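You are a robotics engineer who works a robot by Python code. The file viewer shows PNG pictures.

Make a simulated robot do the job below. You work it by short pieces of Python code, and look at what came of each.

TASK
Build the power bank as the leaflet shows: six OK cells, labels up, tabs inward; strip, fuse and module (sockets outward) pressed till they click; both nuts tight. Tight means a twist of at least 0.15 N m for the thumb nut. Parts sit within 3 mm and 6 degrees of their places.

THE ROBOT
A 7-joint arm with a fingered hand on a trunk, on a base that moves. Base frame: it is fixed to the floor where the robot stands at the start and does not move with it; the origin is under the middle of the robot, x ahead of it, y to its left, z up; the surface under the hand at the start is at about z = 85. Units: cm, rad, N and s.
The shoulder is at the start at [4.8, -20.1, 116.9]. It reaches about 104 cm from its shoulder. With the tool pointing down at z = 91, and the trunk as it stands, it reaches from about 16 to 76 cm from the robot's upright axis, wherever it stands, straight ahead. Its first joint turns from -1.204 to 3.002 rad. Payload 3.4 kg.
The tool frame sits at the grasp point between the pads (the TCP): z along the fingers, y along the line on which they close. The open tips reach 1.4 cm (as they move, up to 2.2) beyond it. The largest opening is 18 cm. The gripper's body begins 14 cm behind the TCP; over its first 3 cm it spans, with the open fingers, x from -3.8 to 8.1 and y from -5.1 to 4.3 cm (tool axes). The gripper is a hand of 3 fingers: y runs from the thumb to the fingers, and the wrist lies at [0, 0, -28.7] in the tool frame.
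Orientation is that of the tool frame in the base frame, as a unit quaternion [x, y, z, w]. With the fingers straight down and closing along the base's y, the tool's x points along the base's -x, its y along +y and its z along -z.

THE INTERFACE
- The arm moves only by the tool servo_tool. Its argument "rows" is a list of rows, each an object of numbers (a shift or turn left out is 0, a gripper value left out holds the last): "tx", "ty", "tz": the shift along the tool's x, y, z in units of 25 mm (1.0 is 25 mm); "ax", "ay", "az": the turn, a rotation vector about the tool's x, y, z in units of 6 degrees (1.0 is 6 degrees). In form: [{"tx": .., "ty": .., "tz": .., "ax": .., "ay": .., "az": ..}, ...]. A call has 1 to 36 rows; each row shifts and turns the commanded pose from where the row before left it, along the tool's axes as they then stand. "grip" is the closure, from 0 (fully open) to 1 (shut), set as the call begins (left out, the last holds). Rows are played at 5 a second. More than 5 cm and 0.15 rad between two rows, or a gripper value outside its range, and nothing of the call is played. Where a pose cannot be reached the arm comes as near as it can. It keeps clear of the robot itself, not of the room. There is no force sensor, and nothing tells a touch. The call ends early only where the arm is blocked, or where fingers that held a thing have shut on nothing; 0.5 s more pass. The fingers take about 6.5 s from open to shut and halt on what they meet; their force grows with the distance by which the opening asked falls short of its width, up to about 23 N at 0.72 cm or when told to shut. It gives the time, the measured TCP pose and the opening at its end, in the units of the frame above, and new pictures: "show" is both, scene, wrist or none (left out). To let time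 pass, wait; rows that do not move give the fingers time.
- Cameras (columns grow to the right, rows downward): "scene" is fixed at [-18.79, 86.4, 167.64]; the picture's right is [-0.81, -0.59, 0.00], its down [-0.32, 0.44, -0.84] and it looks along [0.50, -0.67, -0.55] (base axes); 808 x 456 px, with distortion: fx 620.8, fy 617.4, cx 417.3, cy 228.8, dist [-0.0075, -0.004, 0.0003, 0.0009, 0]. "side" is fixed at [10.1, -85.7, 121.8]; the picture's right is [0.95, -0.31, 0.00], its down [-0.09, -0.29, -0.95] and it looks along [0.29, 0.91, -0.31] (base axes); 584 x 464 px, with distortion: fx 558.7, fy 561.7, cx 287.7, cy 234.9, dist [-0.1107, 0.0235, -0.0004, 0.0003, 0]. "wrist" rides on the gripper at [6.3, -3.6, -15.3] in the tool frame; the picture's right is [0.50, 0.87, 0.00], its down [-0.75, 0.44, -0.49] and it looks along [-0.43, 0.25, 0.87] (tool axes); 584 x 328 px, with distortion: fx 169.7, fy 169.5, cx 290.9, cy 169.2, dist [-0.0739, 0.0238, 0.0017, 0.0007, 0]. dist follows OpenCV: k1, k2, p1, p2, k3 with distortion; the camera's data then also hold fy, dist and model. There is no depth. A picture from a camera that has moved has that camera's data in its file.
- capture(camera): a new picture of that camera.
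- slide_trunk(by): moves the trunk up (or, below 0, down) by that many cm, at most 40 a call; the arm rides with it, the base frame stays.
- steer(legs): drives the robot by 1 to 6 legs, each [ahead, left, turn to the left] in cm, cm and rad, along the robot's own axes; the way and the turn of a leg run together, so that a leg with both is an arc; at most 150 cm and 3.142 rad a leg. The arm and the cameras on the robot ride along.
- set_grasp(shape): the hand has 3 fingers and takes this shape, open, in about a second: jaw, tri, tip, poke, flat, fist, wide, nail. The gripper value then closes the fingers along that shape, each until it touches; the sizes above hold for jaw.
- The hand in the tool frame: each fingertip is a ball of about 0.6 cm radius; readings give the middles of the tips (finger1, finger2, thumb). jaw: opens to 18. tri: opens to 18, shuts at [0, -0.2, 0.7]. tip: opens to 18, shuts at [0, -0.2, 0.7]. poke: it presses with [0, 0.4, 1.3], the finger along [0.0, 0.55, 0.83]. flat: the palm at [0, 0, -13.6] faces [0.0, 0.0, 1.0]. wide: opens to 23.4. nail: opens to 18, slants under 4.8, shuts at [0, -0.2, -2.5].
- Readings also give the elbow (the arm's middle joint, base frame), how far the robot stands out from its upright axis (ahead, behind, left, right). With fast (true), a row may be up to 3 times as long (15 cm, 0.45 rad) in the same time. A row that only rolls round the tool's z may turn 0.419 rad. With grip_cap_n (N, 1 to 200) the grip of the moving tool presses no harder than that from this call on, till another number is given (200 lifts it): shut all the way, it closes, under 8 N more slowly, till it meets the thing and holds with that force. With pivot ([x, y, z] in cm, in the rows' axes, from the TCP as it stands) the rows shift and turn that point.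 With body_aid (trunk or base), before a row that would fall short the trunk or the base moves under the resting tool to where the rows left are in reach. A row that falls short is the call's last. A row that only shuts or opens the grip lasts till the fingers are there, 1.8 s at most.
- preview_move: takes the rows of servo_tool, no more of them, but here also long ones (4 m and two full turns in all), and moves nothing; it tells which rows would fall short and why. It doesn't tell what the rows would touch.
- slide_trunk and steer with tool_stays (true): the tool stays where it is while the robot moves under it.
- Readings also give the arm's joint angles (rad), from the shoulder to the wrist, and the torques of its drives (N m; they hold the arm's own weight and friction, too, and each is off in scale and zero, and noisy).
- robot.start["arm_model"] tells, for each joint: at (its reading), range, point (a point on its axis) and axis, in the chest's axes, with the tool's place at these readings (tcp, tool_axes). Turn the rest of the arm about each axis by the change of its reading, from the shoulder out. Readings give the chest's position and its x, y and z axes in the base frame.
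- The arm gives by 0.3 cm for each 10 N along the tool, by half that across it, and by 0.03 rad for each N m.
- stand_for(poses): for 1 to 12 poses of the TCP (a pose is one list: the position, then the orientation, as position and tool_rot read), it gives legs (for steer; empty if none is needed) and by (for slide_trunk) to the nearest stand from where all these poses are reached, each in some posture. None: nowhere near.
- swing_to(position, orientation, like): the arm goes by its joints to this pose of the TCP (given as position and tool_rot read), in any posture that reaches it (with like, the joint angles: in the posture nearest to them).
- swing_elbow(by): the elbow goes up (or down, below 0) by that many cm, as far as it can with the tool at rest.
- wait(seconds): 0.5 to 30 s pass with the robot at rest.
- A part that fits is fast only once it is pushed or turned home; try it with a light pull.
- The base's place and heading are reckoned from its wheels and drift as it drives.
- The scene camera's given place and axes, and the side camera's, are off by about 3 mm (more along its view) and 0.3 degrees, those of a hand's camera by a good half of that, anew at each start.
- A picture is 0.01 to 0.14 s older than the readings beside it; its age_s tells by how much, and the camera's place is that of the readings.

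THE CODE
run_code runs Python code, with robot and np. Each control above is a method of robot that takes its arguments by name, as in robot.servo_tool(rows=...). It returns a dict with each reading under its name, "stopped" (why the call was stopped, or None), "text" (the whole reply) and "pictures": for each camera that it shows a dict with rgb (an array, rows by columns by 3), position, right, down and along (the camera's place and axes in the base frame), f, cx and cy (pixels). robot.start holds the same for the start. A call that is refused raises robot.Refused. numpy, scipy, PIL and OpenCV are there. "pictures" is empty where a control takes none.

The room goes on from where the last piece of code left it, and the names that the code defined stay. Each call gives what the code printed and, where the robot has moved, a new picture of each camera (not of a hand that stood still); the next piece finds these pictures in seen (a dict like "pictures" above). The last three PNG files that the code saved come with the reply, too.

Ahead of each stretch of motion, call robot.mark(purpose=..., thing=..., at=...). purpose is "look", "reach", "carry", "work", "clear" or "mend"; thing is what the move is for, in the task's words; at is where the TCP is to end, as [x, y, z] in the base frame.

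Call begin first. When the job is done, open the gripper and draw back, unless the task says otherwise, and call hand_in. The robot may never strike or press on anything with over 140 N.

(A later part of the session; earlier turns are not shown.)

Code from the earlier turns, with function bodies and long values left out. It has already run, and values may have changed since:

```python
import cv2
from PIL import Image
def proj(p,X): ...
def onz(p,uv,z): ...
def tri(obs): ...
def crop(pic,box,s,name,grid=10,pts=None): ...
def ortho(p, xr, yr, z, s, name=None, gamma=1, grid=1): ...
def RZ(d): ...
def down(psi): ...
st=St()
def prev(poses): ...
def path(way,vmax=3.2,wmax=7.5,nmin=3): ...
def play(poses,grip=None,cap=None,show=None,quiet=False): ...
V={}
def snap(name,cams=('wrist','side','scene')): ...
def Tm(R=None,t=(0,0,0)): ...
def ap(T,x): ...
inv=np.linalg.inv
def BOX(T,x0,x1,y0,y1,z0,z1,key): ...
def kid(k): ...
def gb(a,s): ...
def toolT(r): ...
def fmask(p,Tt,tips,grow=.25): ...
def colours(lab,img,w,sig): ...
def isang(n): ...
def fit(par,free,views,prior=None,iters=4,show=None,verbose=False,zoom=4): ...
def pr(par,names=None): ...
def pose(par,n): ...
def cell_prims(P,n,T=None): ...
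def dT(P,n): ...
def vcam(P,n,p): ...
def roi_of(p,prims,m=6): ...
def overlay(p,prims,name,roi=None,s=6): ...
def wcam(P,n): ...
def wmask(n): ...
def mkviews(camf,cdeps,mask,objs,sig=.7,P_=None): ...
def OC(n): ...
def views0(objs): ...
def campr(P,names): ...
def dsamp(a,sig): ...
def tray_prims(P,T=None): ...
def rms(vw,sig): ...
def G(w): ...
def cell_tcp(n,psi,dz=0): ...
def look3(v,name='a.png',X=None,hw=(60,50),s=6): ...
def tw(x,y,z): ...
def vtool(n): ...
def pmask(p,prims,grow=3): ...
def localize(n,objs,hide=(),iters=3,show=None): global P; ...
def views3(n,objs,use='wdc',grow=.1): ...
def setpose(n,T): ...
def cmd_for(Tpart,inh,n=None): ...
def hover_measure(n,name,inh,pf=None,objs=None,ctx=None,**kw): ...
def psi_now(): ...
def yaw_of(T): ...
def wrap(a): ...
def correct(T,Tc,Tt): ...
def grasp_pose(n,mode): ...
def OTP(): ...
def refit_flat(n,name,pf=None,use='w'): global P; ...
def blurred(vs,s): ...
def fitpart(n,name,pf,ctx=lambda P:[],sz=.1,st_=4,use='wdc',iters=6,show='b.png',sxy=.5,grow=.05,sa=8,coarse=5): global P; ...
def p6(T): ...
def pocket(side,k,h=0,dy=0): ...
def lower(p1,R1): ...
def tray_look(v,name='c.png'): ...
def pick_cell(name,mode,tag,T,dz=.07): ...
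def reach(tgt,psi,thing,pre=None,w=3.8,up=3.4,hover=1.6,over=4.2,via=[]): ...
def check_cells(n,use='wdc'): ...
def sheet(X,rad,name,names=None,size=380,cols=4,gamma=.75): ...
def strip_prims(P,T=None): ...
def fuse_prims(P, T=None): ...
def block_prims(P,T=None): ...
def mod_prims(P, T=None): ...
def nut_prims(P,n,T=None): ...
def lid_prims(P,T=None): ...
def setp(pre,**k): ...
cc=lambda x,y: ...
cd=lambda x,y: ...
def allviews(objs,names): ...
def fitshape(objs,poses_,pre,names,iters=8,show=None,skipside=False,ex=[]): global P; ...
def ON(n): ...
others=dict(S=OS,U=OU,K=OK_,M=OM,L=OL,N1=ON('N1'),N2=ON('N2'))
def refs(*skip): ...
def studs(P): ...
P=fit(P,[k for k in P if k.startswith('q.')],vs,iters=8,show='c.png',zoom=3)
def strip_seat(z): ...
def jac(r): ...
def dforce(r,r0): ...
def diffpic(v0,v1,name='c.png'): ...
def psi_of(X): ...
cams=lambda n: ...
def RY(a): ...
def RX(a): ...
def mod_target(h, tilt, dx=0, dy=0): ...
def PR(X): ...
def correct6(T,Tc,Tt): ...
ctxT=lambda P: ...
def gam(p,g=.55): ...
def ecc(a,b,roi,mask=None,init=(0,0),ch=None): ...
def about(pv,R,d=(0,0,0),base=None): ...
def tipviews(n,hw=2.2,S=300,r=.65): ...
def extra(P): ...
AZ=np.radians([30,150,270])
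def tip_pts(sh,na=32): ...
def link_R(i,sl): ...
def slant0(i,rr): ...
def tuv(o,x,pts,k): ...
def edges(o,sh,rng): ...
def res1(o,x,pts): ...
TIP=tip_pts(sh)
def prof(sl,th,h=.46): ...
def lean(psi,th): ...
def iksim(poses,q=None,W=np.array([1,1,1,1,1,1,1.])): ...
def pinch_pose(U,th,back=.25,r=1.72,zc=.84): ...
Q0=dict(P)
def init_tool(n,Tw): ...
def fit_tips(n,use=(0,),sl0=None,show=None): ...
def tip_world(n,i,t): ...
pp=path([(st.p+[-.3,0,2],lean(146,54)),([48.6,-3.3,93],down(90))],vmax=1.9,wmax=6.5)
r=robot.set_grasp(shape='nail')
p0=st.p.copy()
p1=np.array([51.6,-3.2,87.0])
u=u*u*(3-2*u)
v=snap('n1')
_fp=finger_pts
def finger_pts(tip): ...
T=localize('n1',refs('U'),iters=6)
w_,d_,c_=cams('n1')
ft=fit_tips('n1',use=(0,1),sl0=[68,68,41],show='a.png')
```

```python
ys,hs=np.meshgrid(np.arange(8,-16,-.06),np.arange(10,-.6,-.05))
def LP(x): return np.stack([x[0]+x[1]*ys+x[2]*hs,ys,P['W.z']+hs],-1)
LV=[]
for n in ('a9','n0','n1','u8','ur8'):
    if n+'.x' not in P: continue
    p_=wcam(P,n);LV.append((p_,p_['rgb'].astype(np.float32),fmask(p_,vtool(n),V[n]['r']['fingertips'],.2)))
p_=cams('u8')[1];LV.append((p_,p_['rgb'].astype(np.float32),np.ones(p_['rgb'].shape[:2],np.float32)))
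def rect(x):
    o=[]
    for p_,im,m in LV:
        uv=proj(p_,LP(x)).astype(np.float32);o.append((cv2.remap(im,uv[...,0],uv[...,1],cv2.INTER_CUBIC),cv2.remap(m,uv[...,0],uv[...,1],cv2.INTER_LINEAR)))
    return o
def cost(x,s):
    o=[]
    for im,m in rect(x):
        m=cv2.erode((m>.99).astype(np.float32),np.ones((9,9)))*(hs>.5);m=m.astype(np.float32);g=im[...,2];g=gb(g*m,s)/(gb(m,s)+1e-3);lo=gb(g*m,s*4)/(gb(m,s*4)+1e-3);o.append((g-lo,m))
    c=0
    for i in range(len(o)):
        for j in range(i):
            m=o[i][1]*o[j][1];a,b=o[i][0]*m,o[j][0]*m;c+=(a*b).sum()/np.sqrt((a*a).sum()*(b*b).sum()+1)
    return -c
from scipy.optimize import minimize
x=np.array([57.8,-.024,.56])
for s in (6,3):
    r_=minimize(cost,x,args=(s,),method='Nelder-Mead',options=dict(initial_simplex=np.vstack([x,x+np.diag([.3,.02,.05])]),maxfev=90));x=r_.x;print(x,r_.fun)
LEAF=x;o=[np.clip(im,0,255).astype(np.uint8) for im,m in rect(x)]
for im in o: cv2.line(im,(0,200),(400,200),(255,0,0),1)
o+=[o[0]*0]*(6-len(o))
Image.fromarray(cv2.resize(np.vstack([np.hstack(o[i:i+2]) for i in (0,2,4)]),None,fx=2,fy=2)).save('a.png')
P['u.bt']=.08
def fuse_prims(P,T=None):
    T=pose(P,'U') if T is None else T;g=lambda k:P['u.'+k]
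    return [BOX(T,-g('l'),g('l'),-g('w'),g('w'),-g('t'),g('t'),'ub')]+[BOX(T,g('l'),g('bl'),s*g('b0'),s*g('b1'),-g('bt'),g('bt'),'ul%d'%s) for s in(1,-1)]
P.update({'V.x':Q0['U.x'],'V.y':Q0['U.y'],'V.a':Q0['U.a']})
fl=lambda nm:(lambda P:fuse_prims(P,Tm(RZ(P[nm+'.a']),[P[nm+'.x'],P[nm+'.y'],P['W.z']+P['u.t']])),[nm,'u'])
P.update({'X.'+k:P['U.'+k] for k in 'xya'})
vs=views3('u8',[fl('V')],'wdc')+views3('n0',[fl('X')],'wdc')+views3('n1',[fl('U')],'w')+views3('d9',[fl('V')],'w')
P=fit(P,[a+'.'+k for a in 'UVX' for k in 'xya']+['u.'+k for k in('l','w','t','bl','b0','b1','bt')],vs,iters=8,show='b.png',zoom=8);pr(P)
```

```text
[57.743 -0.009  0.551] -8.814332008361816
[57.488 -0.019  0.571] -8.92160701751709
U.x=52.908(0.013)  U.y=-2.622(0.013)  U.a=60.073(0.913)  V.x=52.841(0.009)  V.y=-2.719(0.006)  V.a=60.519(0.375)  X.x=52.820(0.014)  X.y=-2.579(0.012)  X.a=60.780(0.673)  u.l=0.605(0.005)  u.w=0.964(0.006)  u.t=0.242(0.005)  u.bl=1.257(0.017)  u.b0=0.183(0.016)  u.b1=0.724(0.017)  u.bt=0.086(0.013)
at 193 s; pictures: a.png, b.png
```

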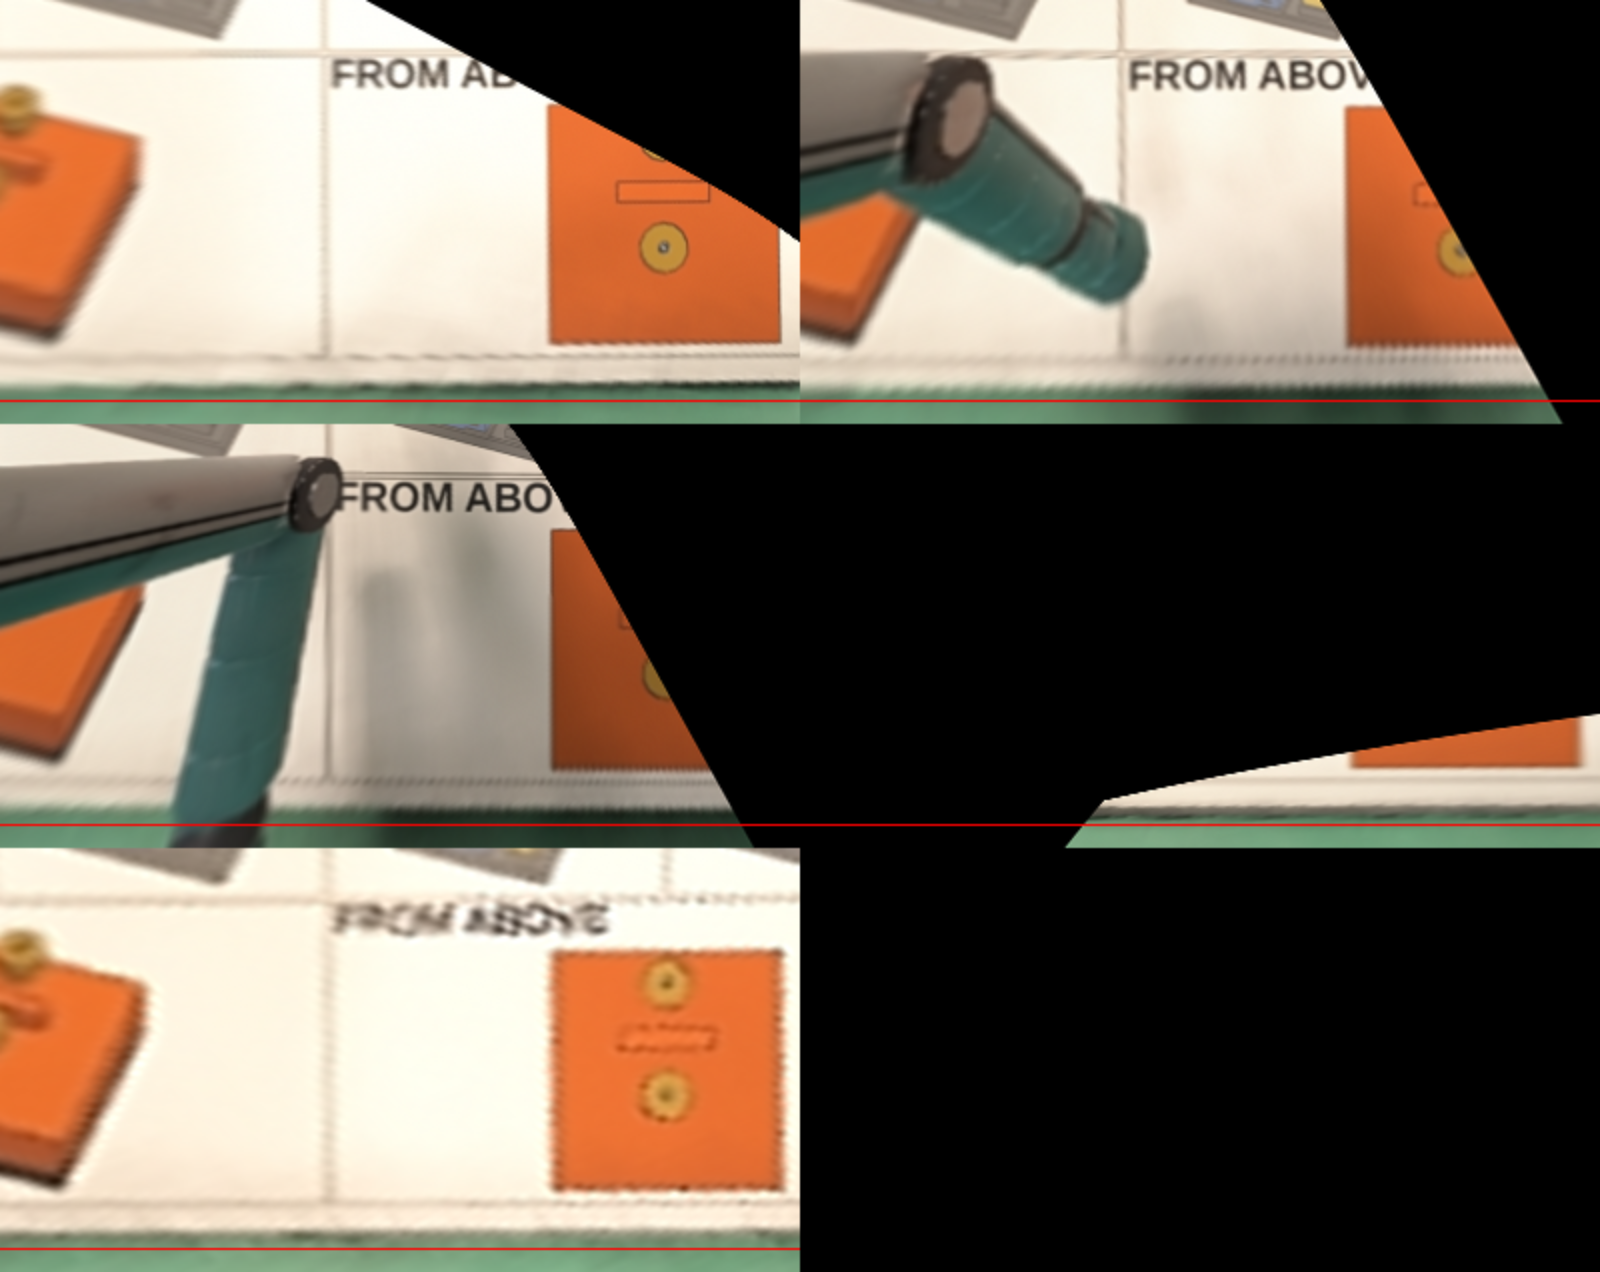

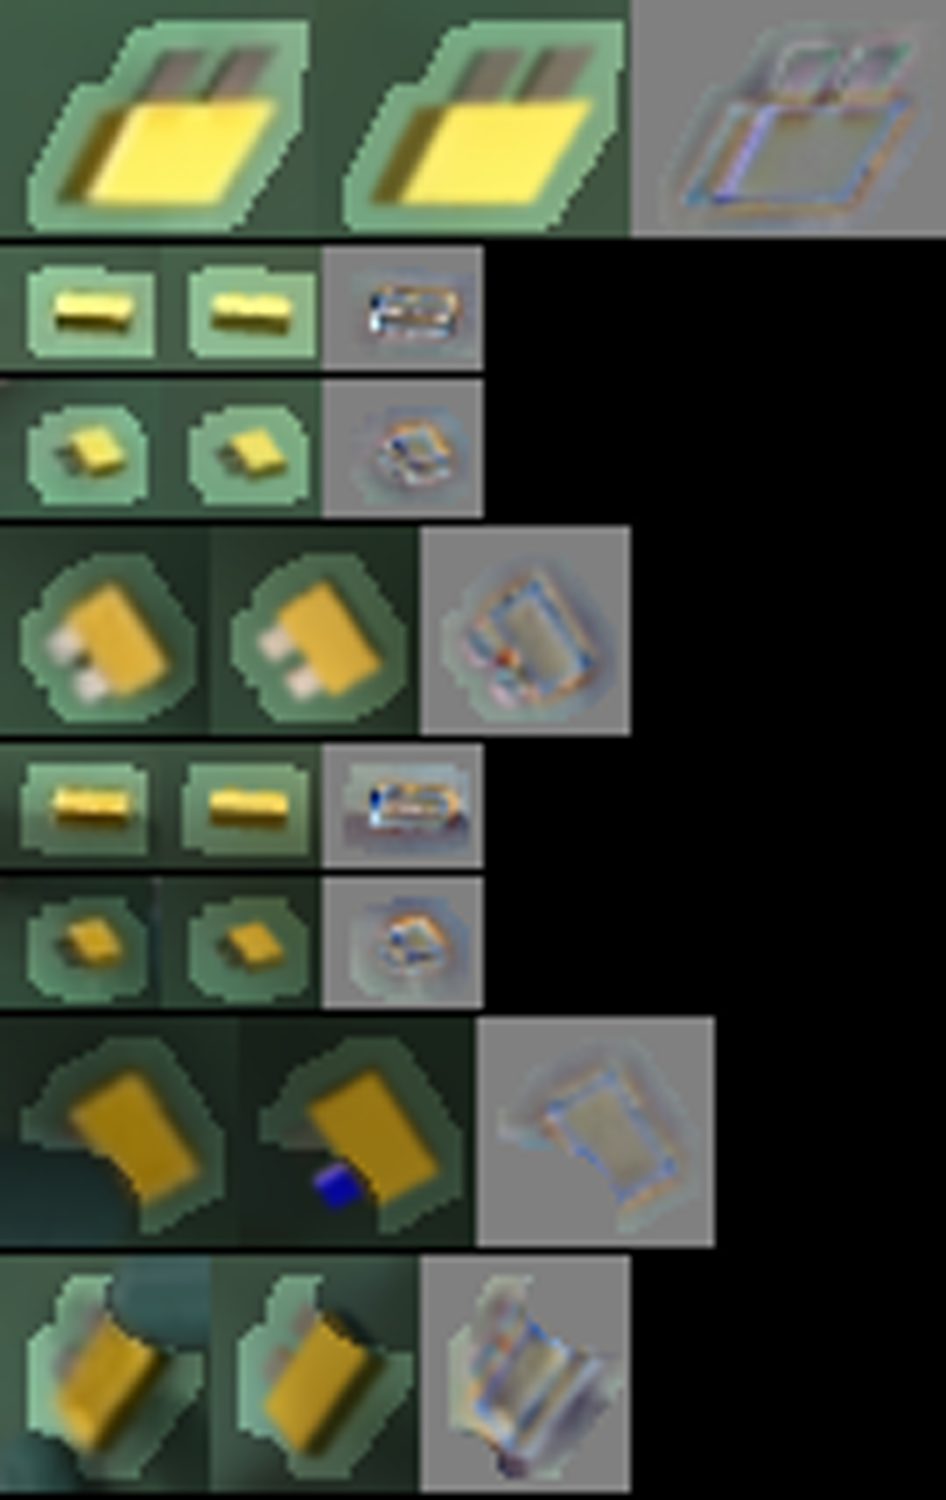

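```python
P.update({'U.x':52.88,'U.y':-2.605,'U.a':60.4,'U.z':P['W.z']+P['u.t']});U=pose(P,'U');others['U']=(fuse_prims,['U'])
Rp=down(28);th_=ap(U,[.28,-1.76,0]);pt=th_-Rp.apply([0,-2.07,0]);pt[2]=P['W.z']+.08+.8-2.47
offn=np.array([-.05,.03,.3])
pp=path([(pt+[0,0,2.2],down(40)),(pt+[0,0,.8]-offn,Rp)],vmax=1.5,wmax=8);print(pt,len(pp),prev(pp)['text'])
robot.mark(purpose='mend',thing='fuse',at=np.round(pt+[-1.6,.4,0],2).tolist())
r0=play(pp);v=snap('n2');look3(v,X=U[:3,3],hw=(50,40),s=7)
T=localize('n2',refs('U'),iters=7);refit_flat('n2','U',fuse_prims);U=pose(P,'U')
for t in r0['fingertips']: print(ap(inv(U)@T,t)+[0,0,.242])
```

```text
[53.577 -1.403 83.335] 11 every row is in reach
fingertips at the last pose, as now bent (base frame): [[51.5, -1.4, 86.6], [54.6, 0.3, 86.5], [54.6, -3.3, 86.6]]
t 195.3 pos [53.54, -1.44, 83.99] err [-0.087 -0.007  0.155] rot err [-0.139  0.084 -0.094] w 2.96 stop None
   tips [[1.83, 1.09, -2.49], [-1.79, 1.16, -2.44], [0.01, -2.05, -2.54]] q [1.826, 0.429, -1.897, 1.578, -1.426, 1.319, 2.189] tau [23.85, 0.06, 9.37, -1.34, 0.89, -0.12, -0.02]
n2.x=-0.090(0.003)  n2.y=0.059(0.004)  n2.z=0.103(0.008)  n2.rx=-0.124(0.021)  n2.ry=-0.195(0.031)  n2.rz=0.282(0.016)
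tool [53.531 -1.489 84.153] minus cmd [-0.096 -0.056  0.318]
U.x=52.853(0.010)  U.y=-2.592(0.010)  U.a=59.357(0.710)
[0.307 1.871 1.715]
[3.441 0.057 1.656]
[ 0.24  -1.758  1.783]
at 195 s; pictures: scene, wrist, side, a.png, b.png
```

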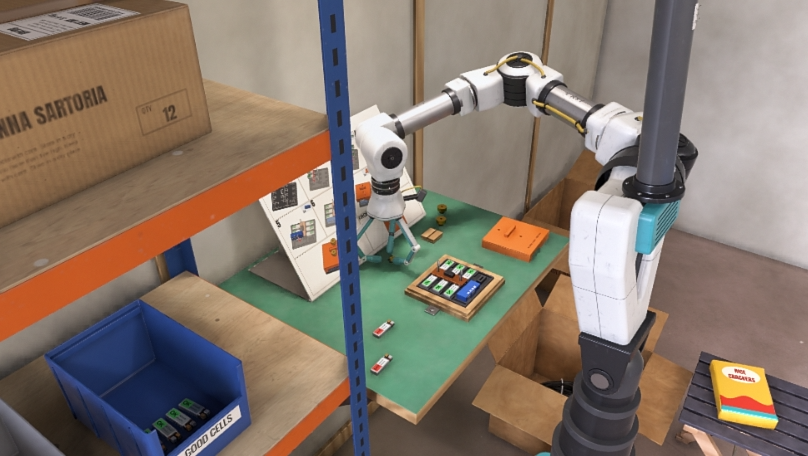

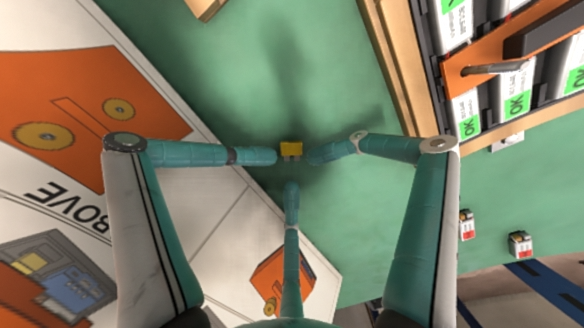

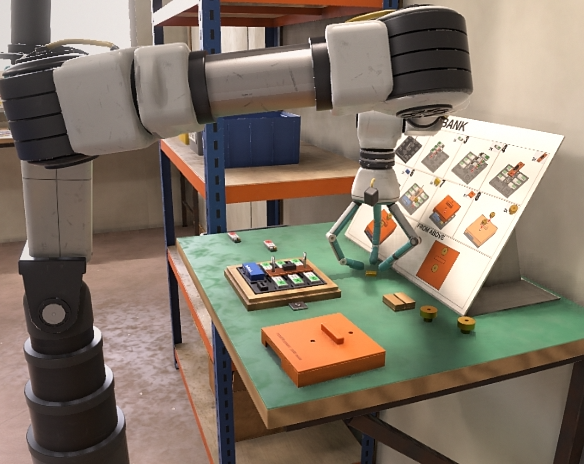

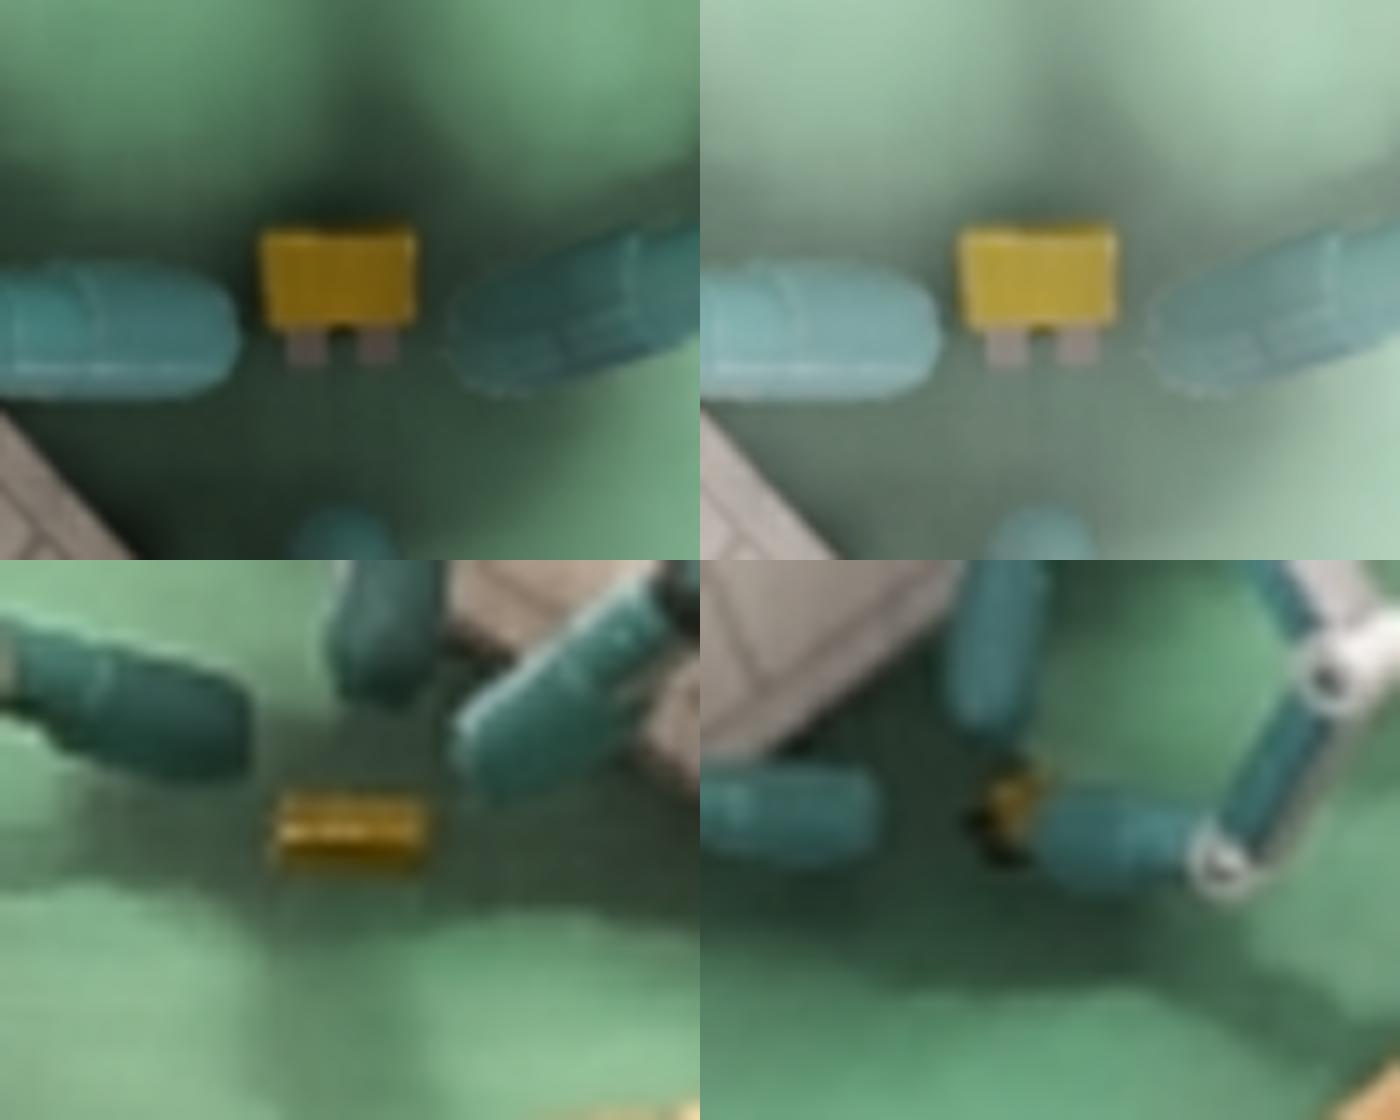

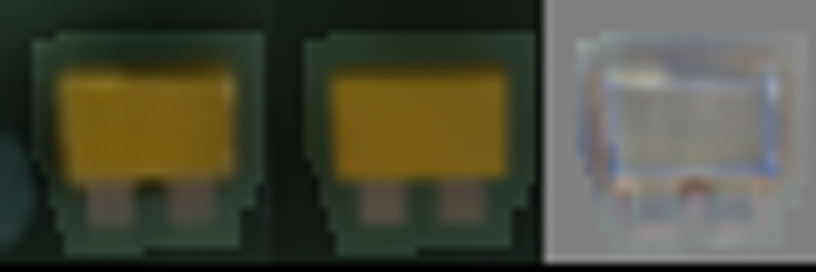

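```python
p_=st.p+[0,0,-.82];pp=[(st.p+[0,0,-.35],st.R),(st.p+[0,0,-.7],st.R),(p_.copy(),st.R)]
for a,s in ((148,.3),(150,.4),(160,.45),(170,.45),(178,.3)):
    p_=p_+s*np.array([np.cos(np.radians(a)),np.sin(np.radians(a)),0]);pp.append((p_.copy(),st.R))
r=play(pp);print(100*dforce(r,r0))
v=snap('n3');look3(v,X=U[:3,3]+[-1.3,0,0],hw=(50,40),s=7)
T=localize('n3',refs('U'),iters=7)
ortho(wcam(P,'n3'),(49,55),(-5,1),P['W.z']+.45,130,'c.png',gamma=.7);
```

```text
t 197.3 pos [51.81, -0.79, 83.36] err [-0.05   0.042  0.345] rot err [-0.25   0.056 -0.094] w 2.95 stop None
   tips [[1.83, 1.09, -2.49], [-1.79, 1.16, -2.44], [0.01, -2.05, -2.54]] q [1.819, 0.424, -1.901, 1.625, -1.445, 1.306, 2.243] tau [23.02, 0.94, 9.55, -1.16, 0.8, -0.07, 0.02]
[ 0.029 -0.259 -0.448]
n3.x=-0.025(0.003)  n3.y=0.029(0.004)  n3.z=0.111(0.007)  n3.rx=-0.056(0.024)  n3.ry=-0.134(0.029)  n3.rz=0.075(0.016)
tool [51.814 -0.849 83.272] minus cmd [-0.046 -0.017  0.257]
at 197 s; pictures: scene, wrist, side, a.png, c.png
```

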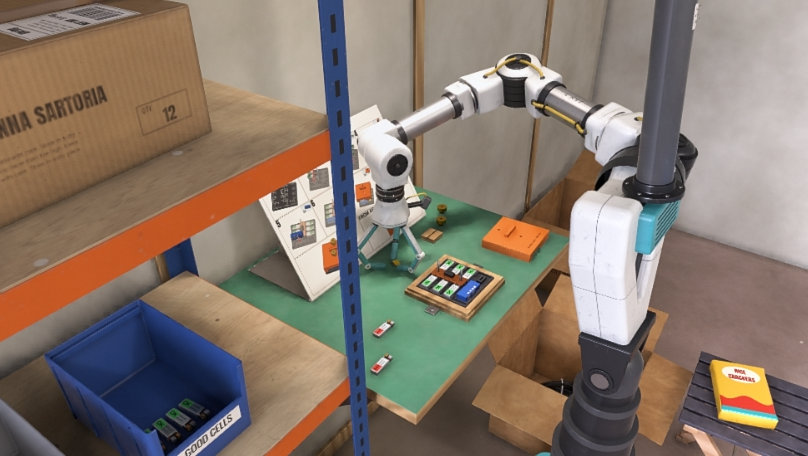

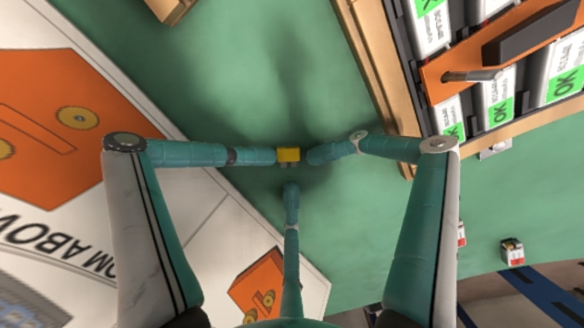

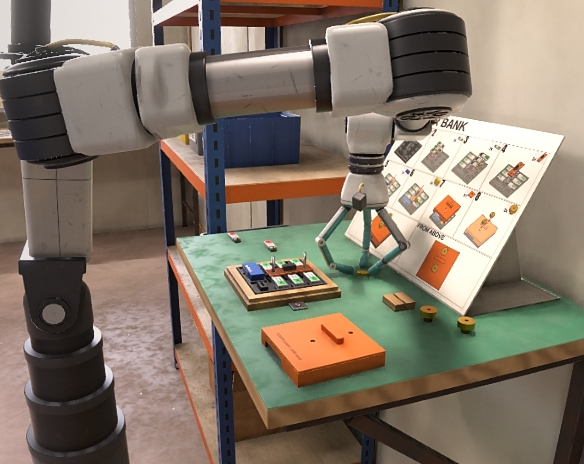

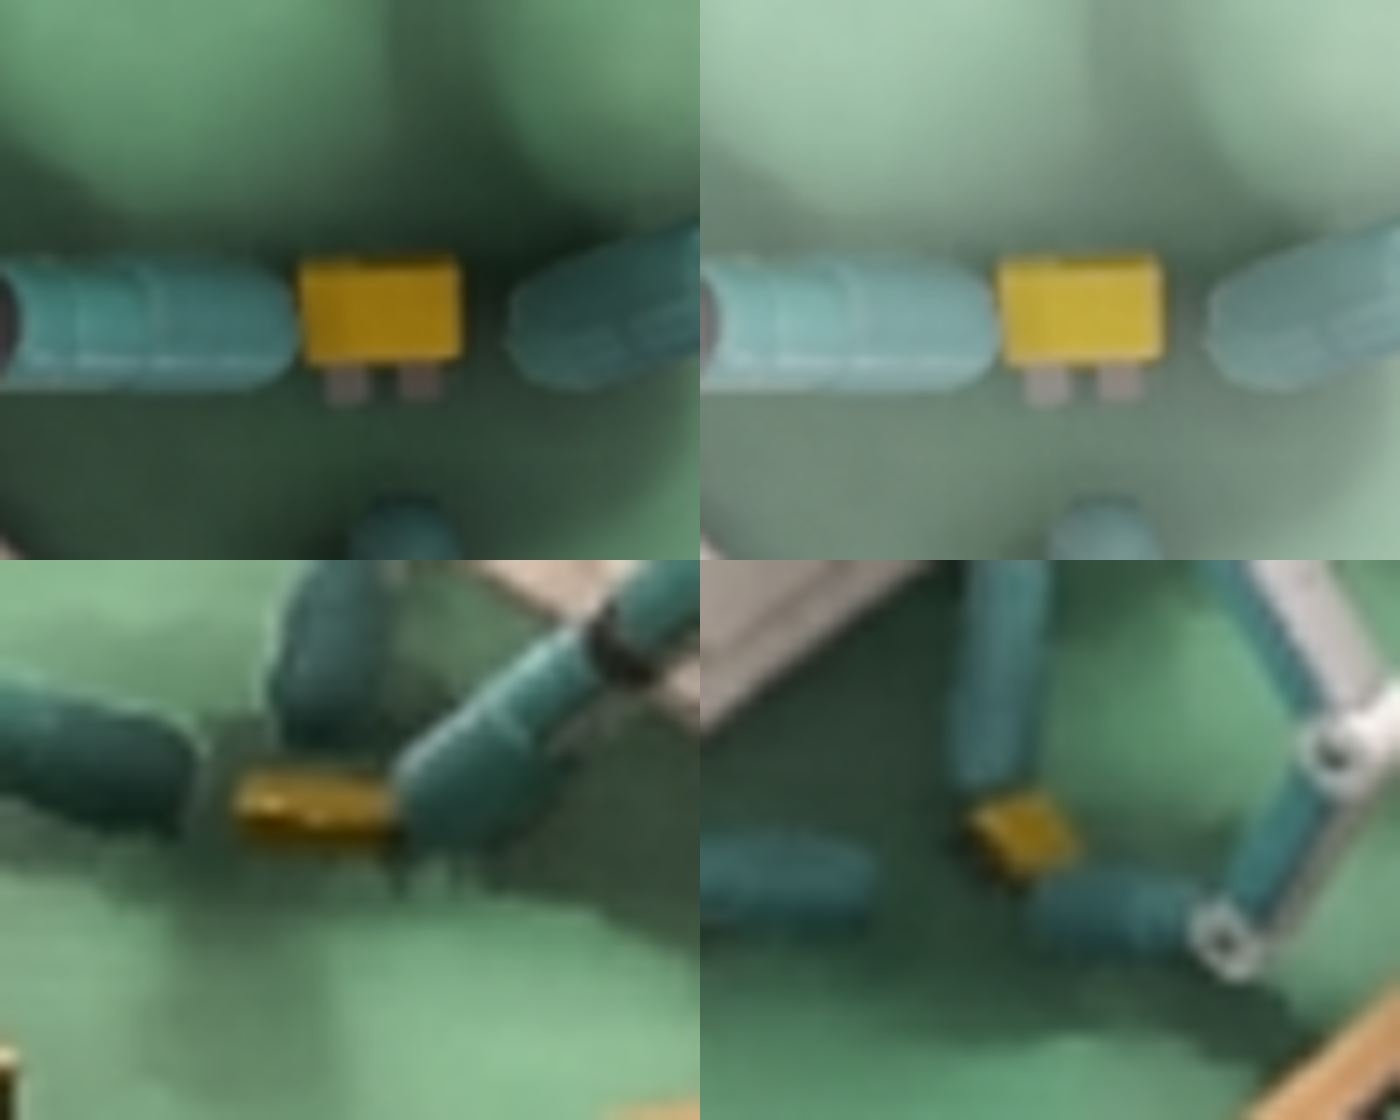

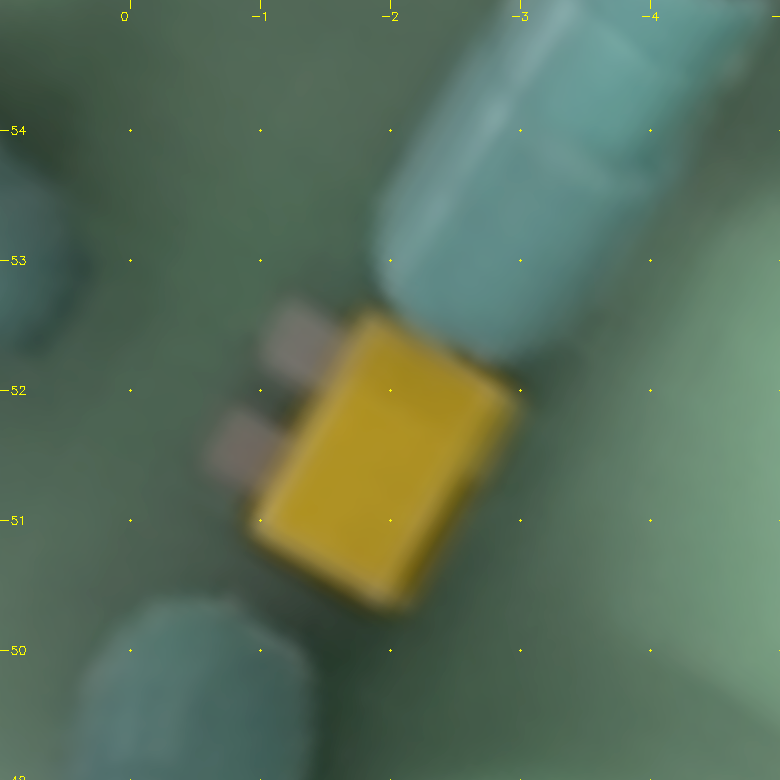

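```python
P.update({'U.x':51.45,'U.y':-1.95});refit_flat('n3','U',fuse_prims);U=pose(P,'U')
for t in r['fingertips']: print(ap(inv(U)@T,t)+[0,0,.242])
for ps in (-30,-22,-15):
    pb=ap(U,[-.7,0,0]);pb[2]=st.p[2]
    pp=path([(st.p+[0,0,1],st.R),(pb+[0,0,1],down(ps)),(pb,down(ps))],wmax=8);print(ps,prev(pp)['text'])
    print(iksim(pp)[-1]);print(iksim(pp,W=np.array([1,1,1,1,1,1,.35]))[-1])
# room at the rest for a lean toward the two fingers
def low_over_block(phi,sl=76,xc=1.52):
    X=TIP@link_R(0,sl).T;X=np.vstack([X[:32]*f+X[32:64]*(1-f) for f in np.linspace(0,1,8)]+[X[64:96]*f+X[32:64]*(1-f) for f in np.linspace(0,1,8)]+[X]);t=np.radians(phi)
    up=-(X[:,2]*np.cos(t)+X[:,1]*np.sin(t));return -up[X[:,0]+xc<2.02].min()
for phi in (55,60,65,70):
    t=np.radians(phi);zc=1.14+low_over_block(phi);h=lambda y,z:zc-((z+2.5)*np.cos(t)+(y-.55)*np.sin(t))
    print(phi,'tip centre',round(zc,2),'distal knuckle',round(h(2.65,-3.45),2),'middle',round(h(3.85,-8.1),2),'palm',round(h(4.3,-14),2),'wrist',round(h(0,-28.7),1),'blade tips',[round(h(.55+b,-2.5+.55)-1.14,2) for b in (1.2,1.45)])
```

```text
U.x=51.470(0.008)  U.y=-1.924(0.008)  U.a=59.616(0.553)
[0.126 2.142 0.836]
[3.25  0.313 0.773]
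[ 0.041 -1.486  0.901]
-30 every row is in reach
fingertips at the last pose, as now bent (base frame): [[50.1, -0.7, 85.8], [53.2, -2.5, 85.7], [50.0, -4.4, 85.8]]
(array([ 1.847,  0.471, -1.954,  1.668, -1.432,  1.26 ,  3.238]), array([ 40.206, -34.861, 122.182]), array([ 51.117,  -2.528, 111.741]))
(array([ 2.195,  0.255, -2.477,  1.698, -0.997,  0.852,  3.071]), array([ 38.777, -27.838, 133.811]), array([ 51.116,  -2.528, 111.741]))
-22 every row is in reach
fingertips at the last pose, as now bent (base frame): [[49.8, -0.9, 85.8], [53.1, -2.2, 85.7], [50.3, -4.5, 85.8]]
(array([ 1.842,  0.472, -1.947,  1.668, -1.436,  1.264,  3.099]), array([ 40.208, -34.909, 122.034]), array([ 51.117,  -2.528, 111.741]))
(array([ 2.131,  0.313, -2.373,  1.687, -1.106,  0.937,  2.989]), array([ 39.294, -29.786, 131.612]), array([ 51.116,  -2.528, 111.741]))
-15 every row is in reach
fingertips at the last pose, as now bent (base frame): [[49.6, -1.0, 85.8], [53.1, -2.0, 85.7], [50.5, -4.6, 85.8]]
(array([ 1.838,  0.474, -1.942,  1.667, -1.439,  1.268,  2.978]), array([ 40.209, -34.949, 121.908]), array([ 51.116,  -2.528, 111.741]))
(array([ 2.073,  0.357, -2.282,  1.68 , -1.189,  1.009,  2.905]), array([ 39.639, -31.24 , 129.632]), array([ 51.116,  -2.528, 111.741]))
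55 tip centre 2.2 distal knuckle 1.02 middle 2.71 palm 5.72 wrist 17.7 blade tips [np.float64(-0.24), np.float64(-0.44)]
60 tip centre 2.22 distal knuckle 0.88 middle 2.16 palm 4.72 wrist 15.8 blade tips [np.float64(-0.23), np.float64(-0.45)]
65 tip centre 2.23 distal knuckle 0.73 middle 1.61 palm 3.69 wrist 13.8 blade tips [np.float64(-0.23), np.float64(-0.45)]
70 tip centre 2.25 distal knuckle 0.6 middle 1.06 palm 2.66 wrist 11.7 blade tips [np.float64(-0.21), np.float64(-0.44)]
at 197 s; pictures: scene, wrist, side, b.png
```

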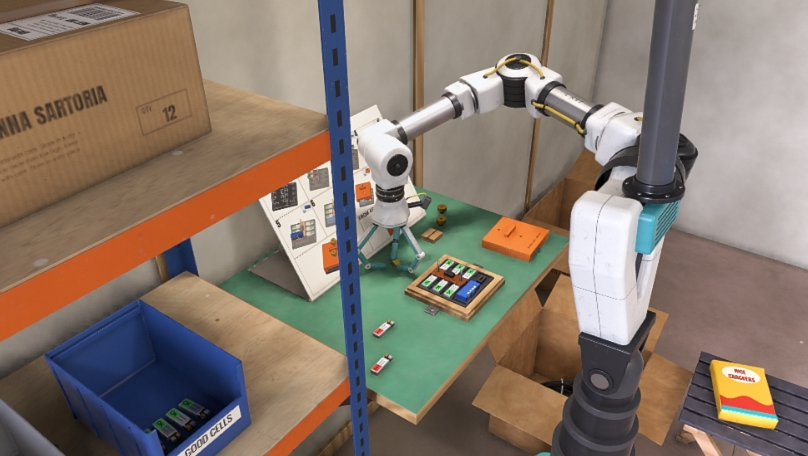

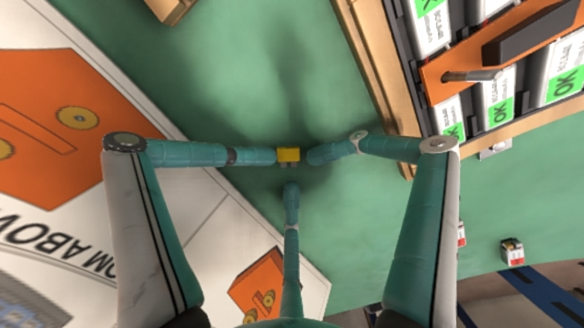

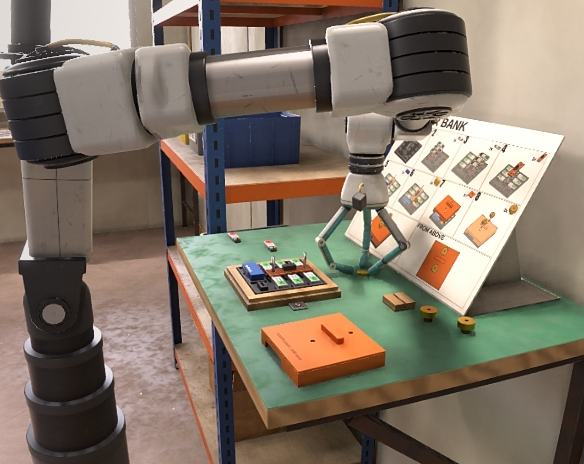

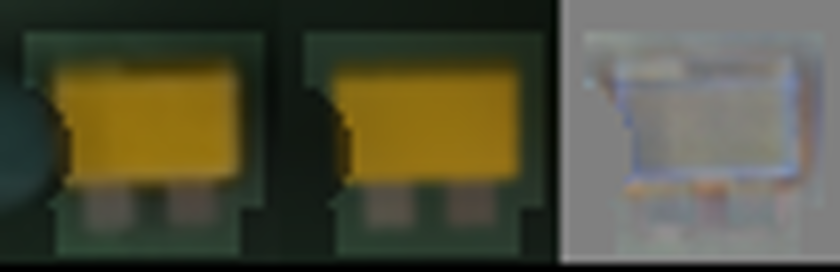

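```python
p_=st.p+[0,0,.03];pp=[]
for a,s in ((122,.25),(122,.35),(126,.3)):
    p_=p_+s*np.array([np.cos(np.radians(a)),np.sin(np.radians(a)),0]);pp.append((p_.copy(),st.R))
pp.append((p_+[.1,-.05,.15],st.R))
Upred=Tm(RZ(80),[50.85,-1.6,U[2,3]]);pb=ap(Upred,[-1.15,0,0]);pb[2]=p_[2]+.9
sv=st.p;st.p=pp[-1][0];pp+=path([(st.p+[0,0,.8],st.R),(pb,down(-10))],vmax=.6,wmax=8);st.p=sv
r0=play(pp);print(len(pp))
v=snap('n4');look3(v,X=Upred[:3,3],hw=(50,40),s=7)
T=localize('n4',refs('U'),iters=7)
ortho(wcam(P,'n4'),(48,54),(-5,1),P['W.z']+.45,130,'c.png',gamma=.7);
```

```text
t 200.4 pos [50.49, -2.73, 84.21] err [-0.16   0.003  0.265] rot err [-0.104  0.124 -0.098] w 2.95 stop None
   tips [[1.83, 1.09, -2.49], [-1.79, 1.16, -2.44], [0.01, -2.05, -2.54]] q [1.852, 0.482, -1.916, 1.696, -1.438, 1.302, 2.913] tau [22.56, 0.6, 9.3, -1.22, 0.84, -0.08, -0.05]
13
n4.x=-0.097(0.002)  n4.y=-0.036(0.003)  n4.z=-0.016(0.005)  n4.rx=-0.213(0.017)  n4.ry=-0.018(0.036)  n4.rz=-0.051(0.008)
tool [50.478 -2.788 84.151] minus cmd [-0.173 -0.055  0.206]
at 200 s; pictures: scene, wrist, side, a.png, c.png
```

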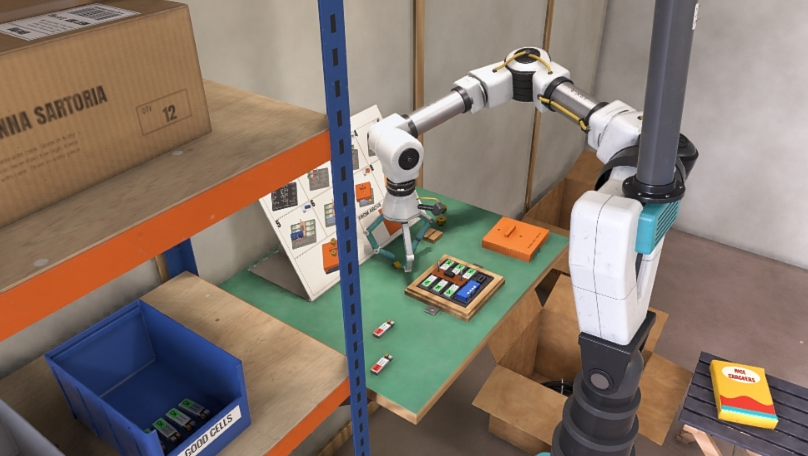

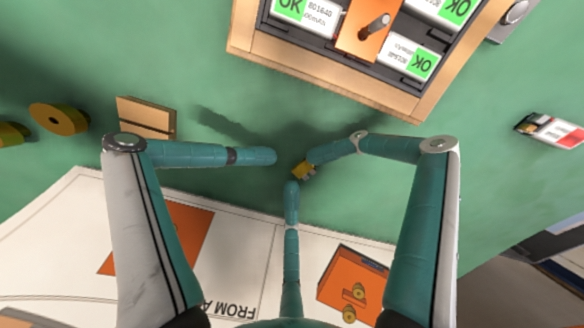

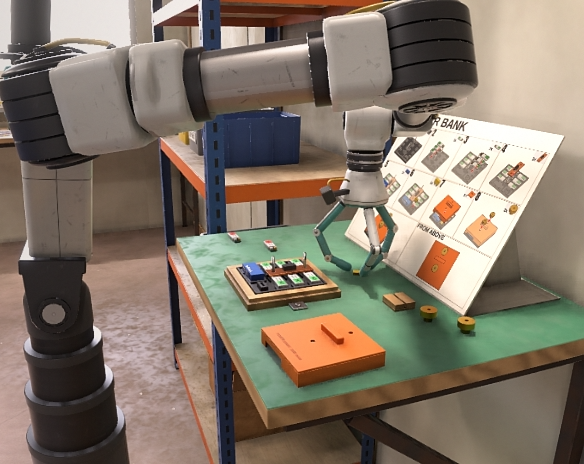

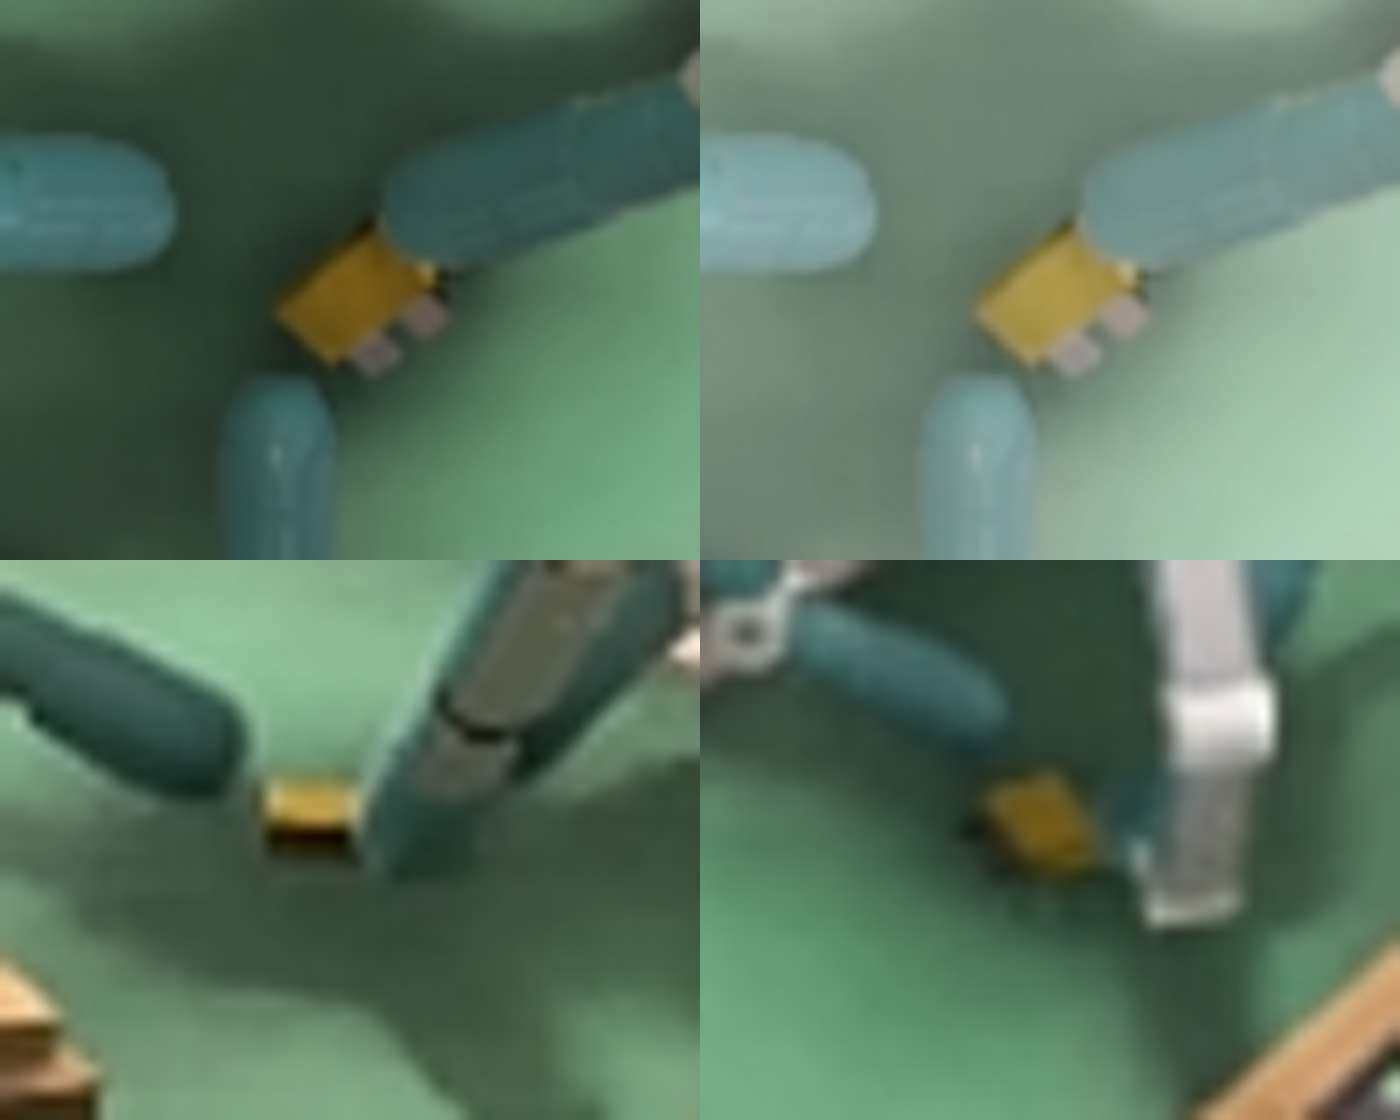

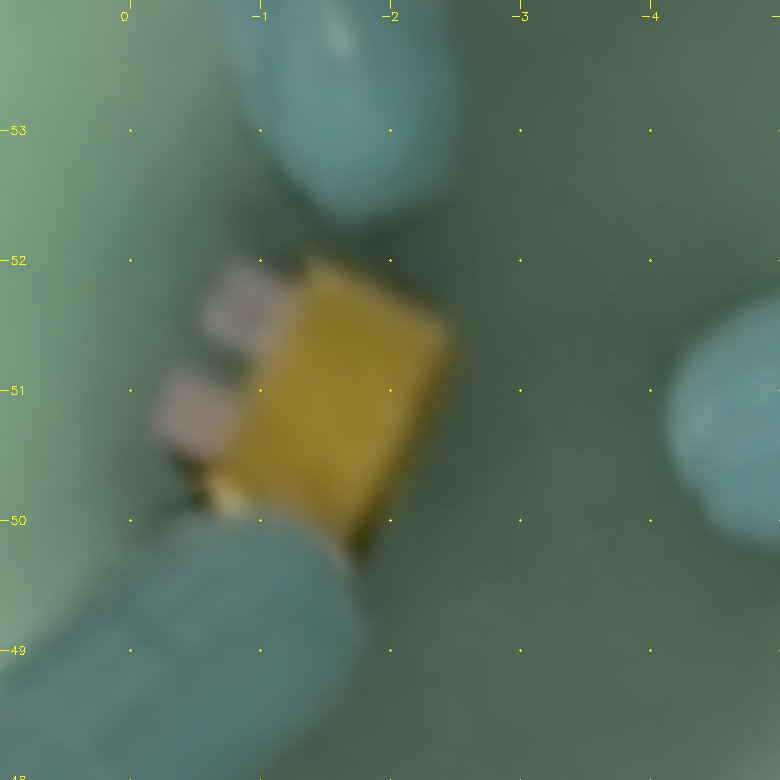

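```python
P.update({'U.x':50.87,'U.y':-1.5,'U.a':63});refit_flat('n4','U',fuse_prims);U=pose(P,'U')
psB=P['U.a']-90;offm=T[:3,3]-st.p
pb=ap(U,[-.22-.9,0,0]);pb[2]=T[2,3]-.15
pp=path([(pb-offm,down(psB))],wmax=3);print(len(pp),prev(pp)['text'])
robot.mark(purpose='reach',thing='fuse',at=np.round(pb+[0,0,-.8],2).tolist())
r0=play(pp)
v=snap('n5');look3(v,X=U[:3,3],hw=(50,40),s=7)
T=localize('n5',refs('U'),iters=7);refit_flat('n5','U',fuse_prims);U=pose(P,'U')
for t in r0['fingertips']: print(ap(inv(U)@T,t)+[0,0,.242])
print(psi_of(T)-360,T[:3,2])
```

```text
U.x=50.841(0.017)  U.y=-1.540(0.013)  U.a=62.580(0.835)
9 every row is in reach
fingertips at the last pose, as now bent (base frame): [[49.4, -0.7, 86.6], [52.6, -2.4, 86.5], [49.5, -4.4, 86.6]]
t 202.7 pos [50.55, -2.49, 84.13] err [ 0.052 -0.011  0.335] rot err [-0.111  0.027 -0.125] w 2.95 stop None
   tips [[1.85, 1.11, -2.38], [-1.79, 1.16, -2.44], [0.01, -2.05, -2.54]] q [2.257, 0.225, -2.513, 1.737, -0.941, 0.826, 3.021] tau [21.84, 0.9, 6.18, -3.95, 0.67, -0.2, -0.07]
n5.x=-0.124(0.003)  n5.y=0.019(0.003)  n5.z=-0.058(0.006)  n5.rx=-0.102(0.024)  n5.ry=-0.042(0.042)  n5.rz=-0.028(0.012)
tool [50.361 -2.525 84.012] minus cmd [-0.137 -0.046  0.218]
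U.x=50.815(0.011)  U.y=-1.536(0.010)  U.a=62.966(0.713)
[0.048 1.805 1.456]
[ 0.07  -1.835  1.529]
[-3.125 -0.01   1.637]
-27.4713853196875 [ 0.001 -0.006 -1.   ]
at 203 s; pictures: scene, wrist, side, a.png, b.png
```

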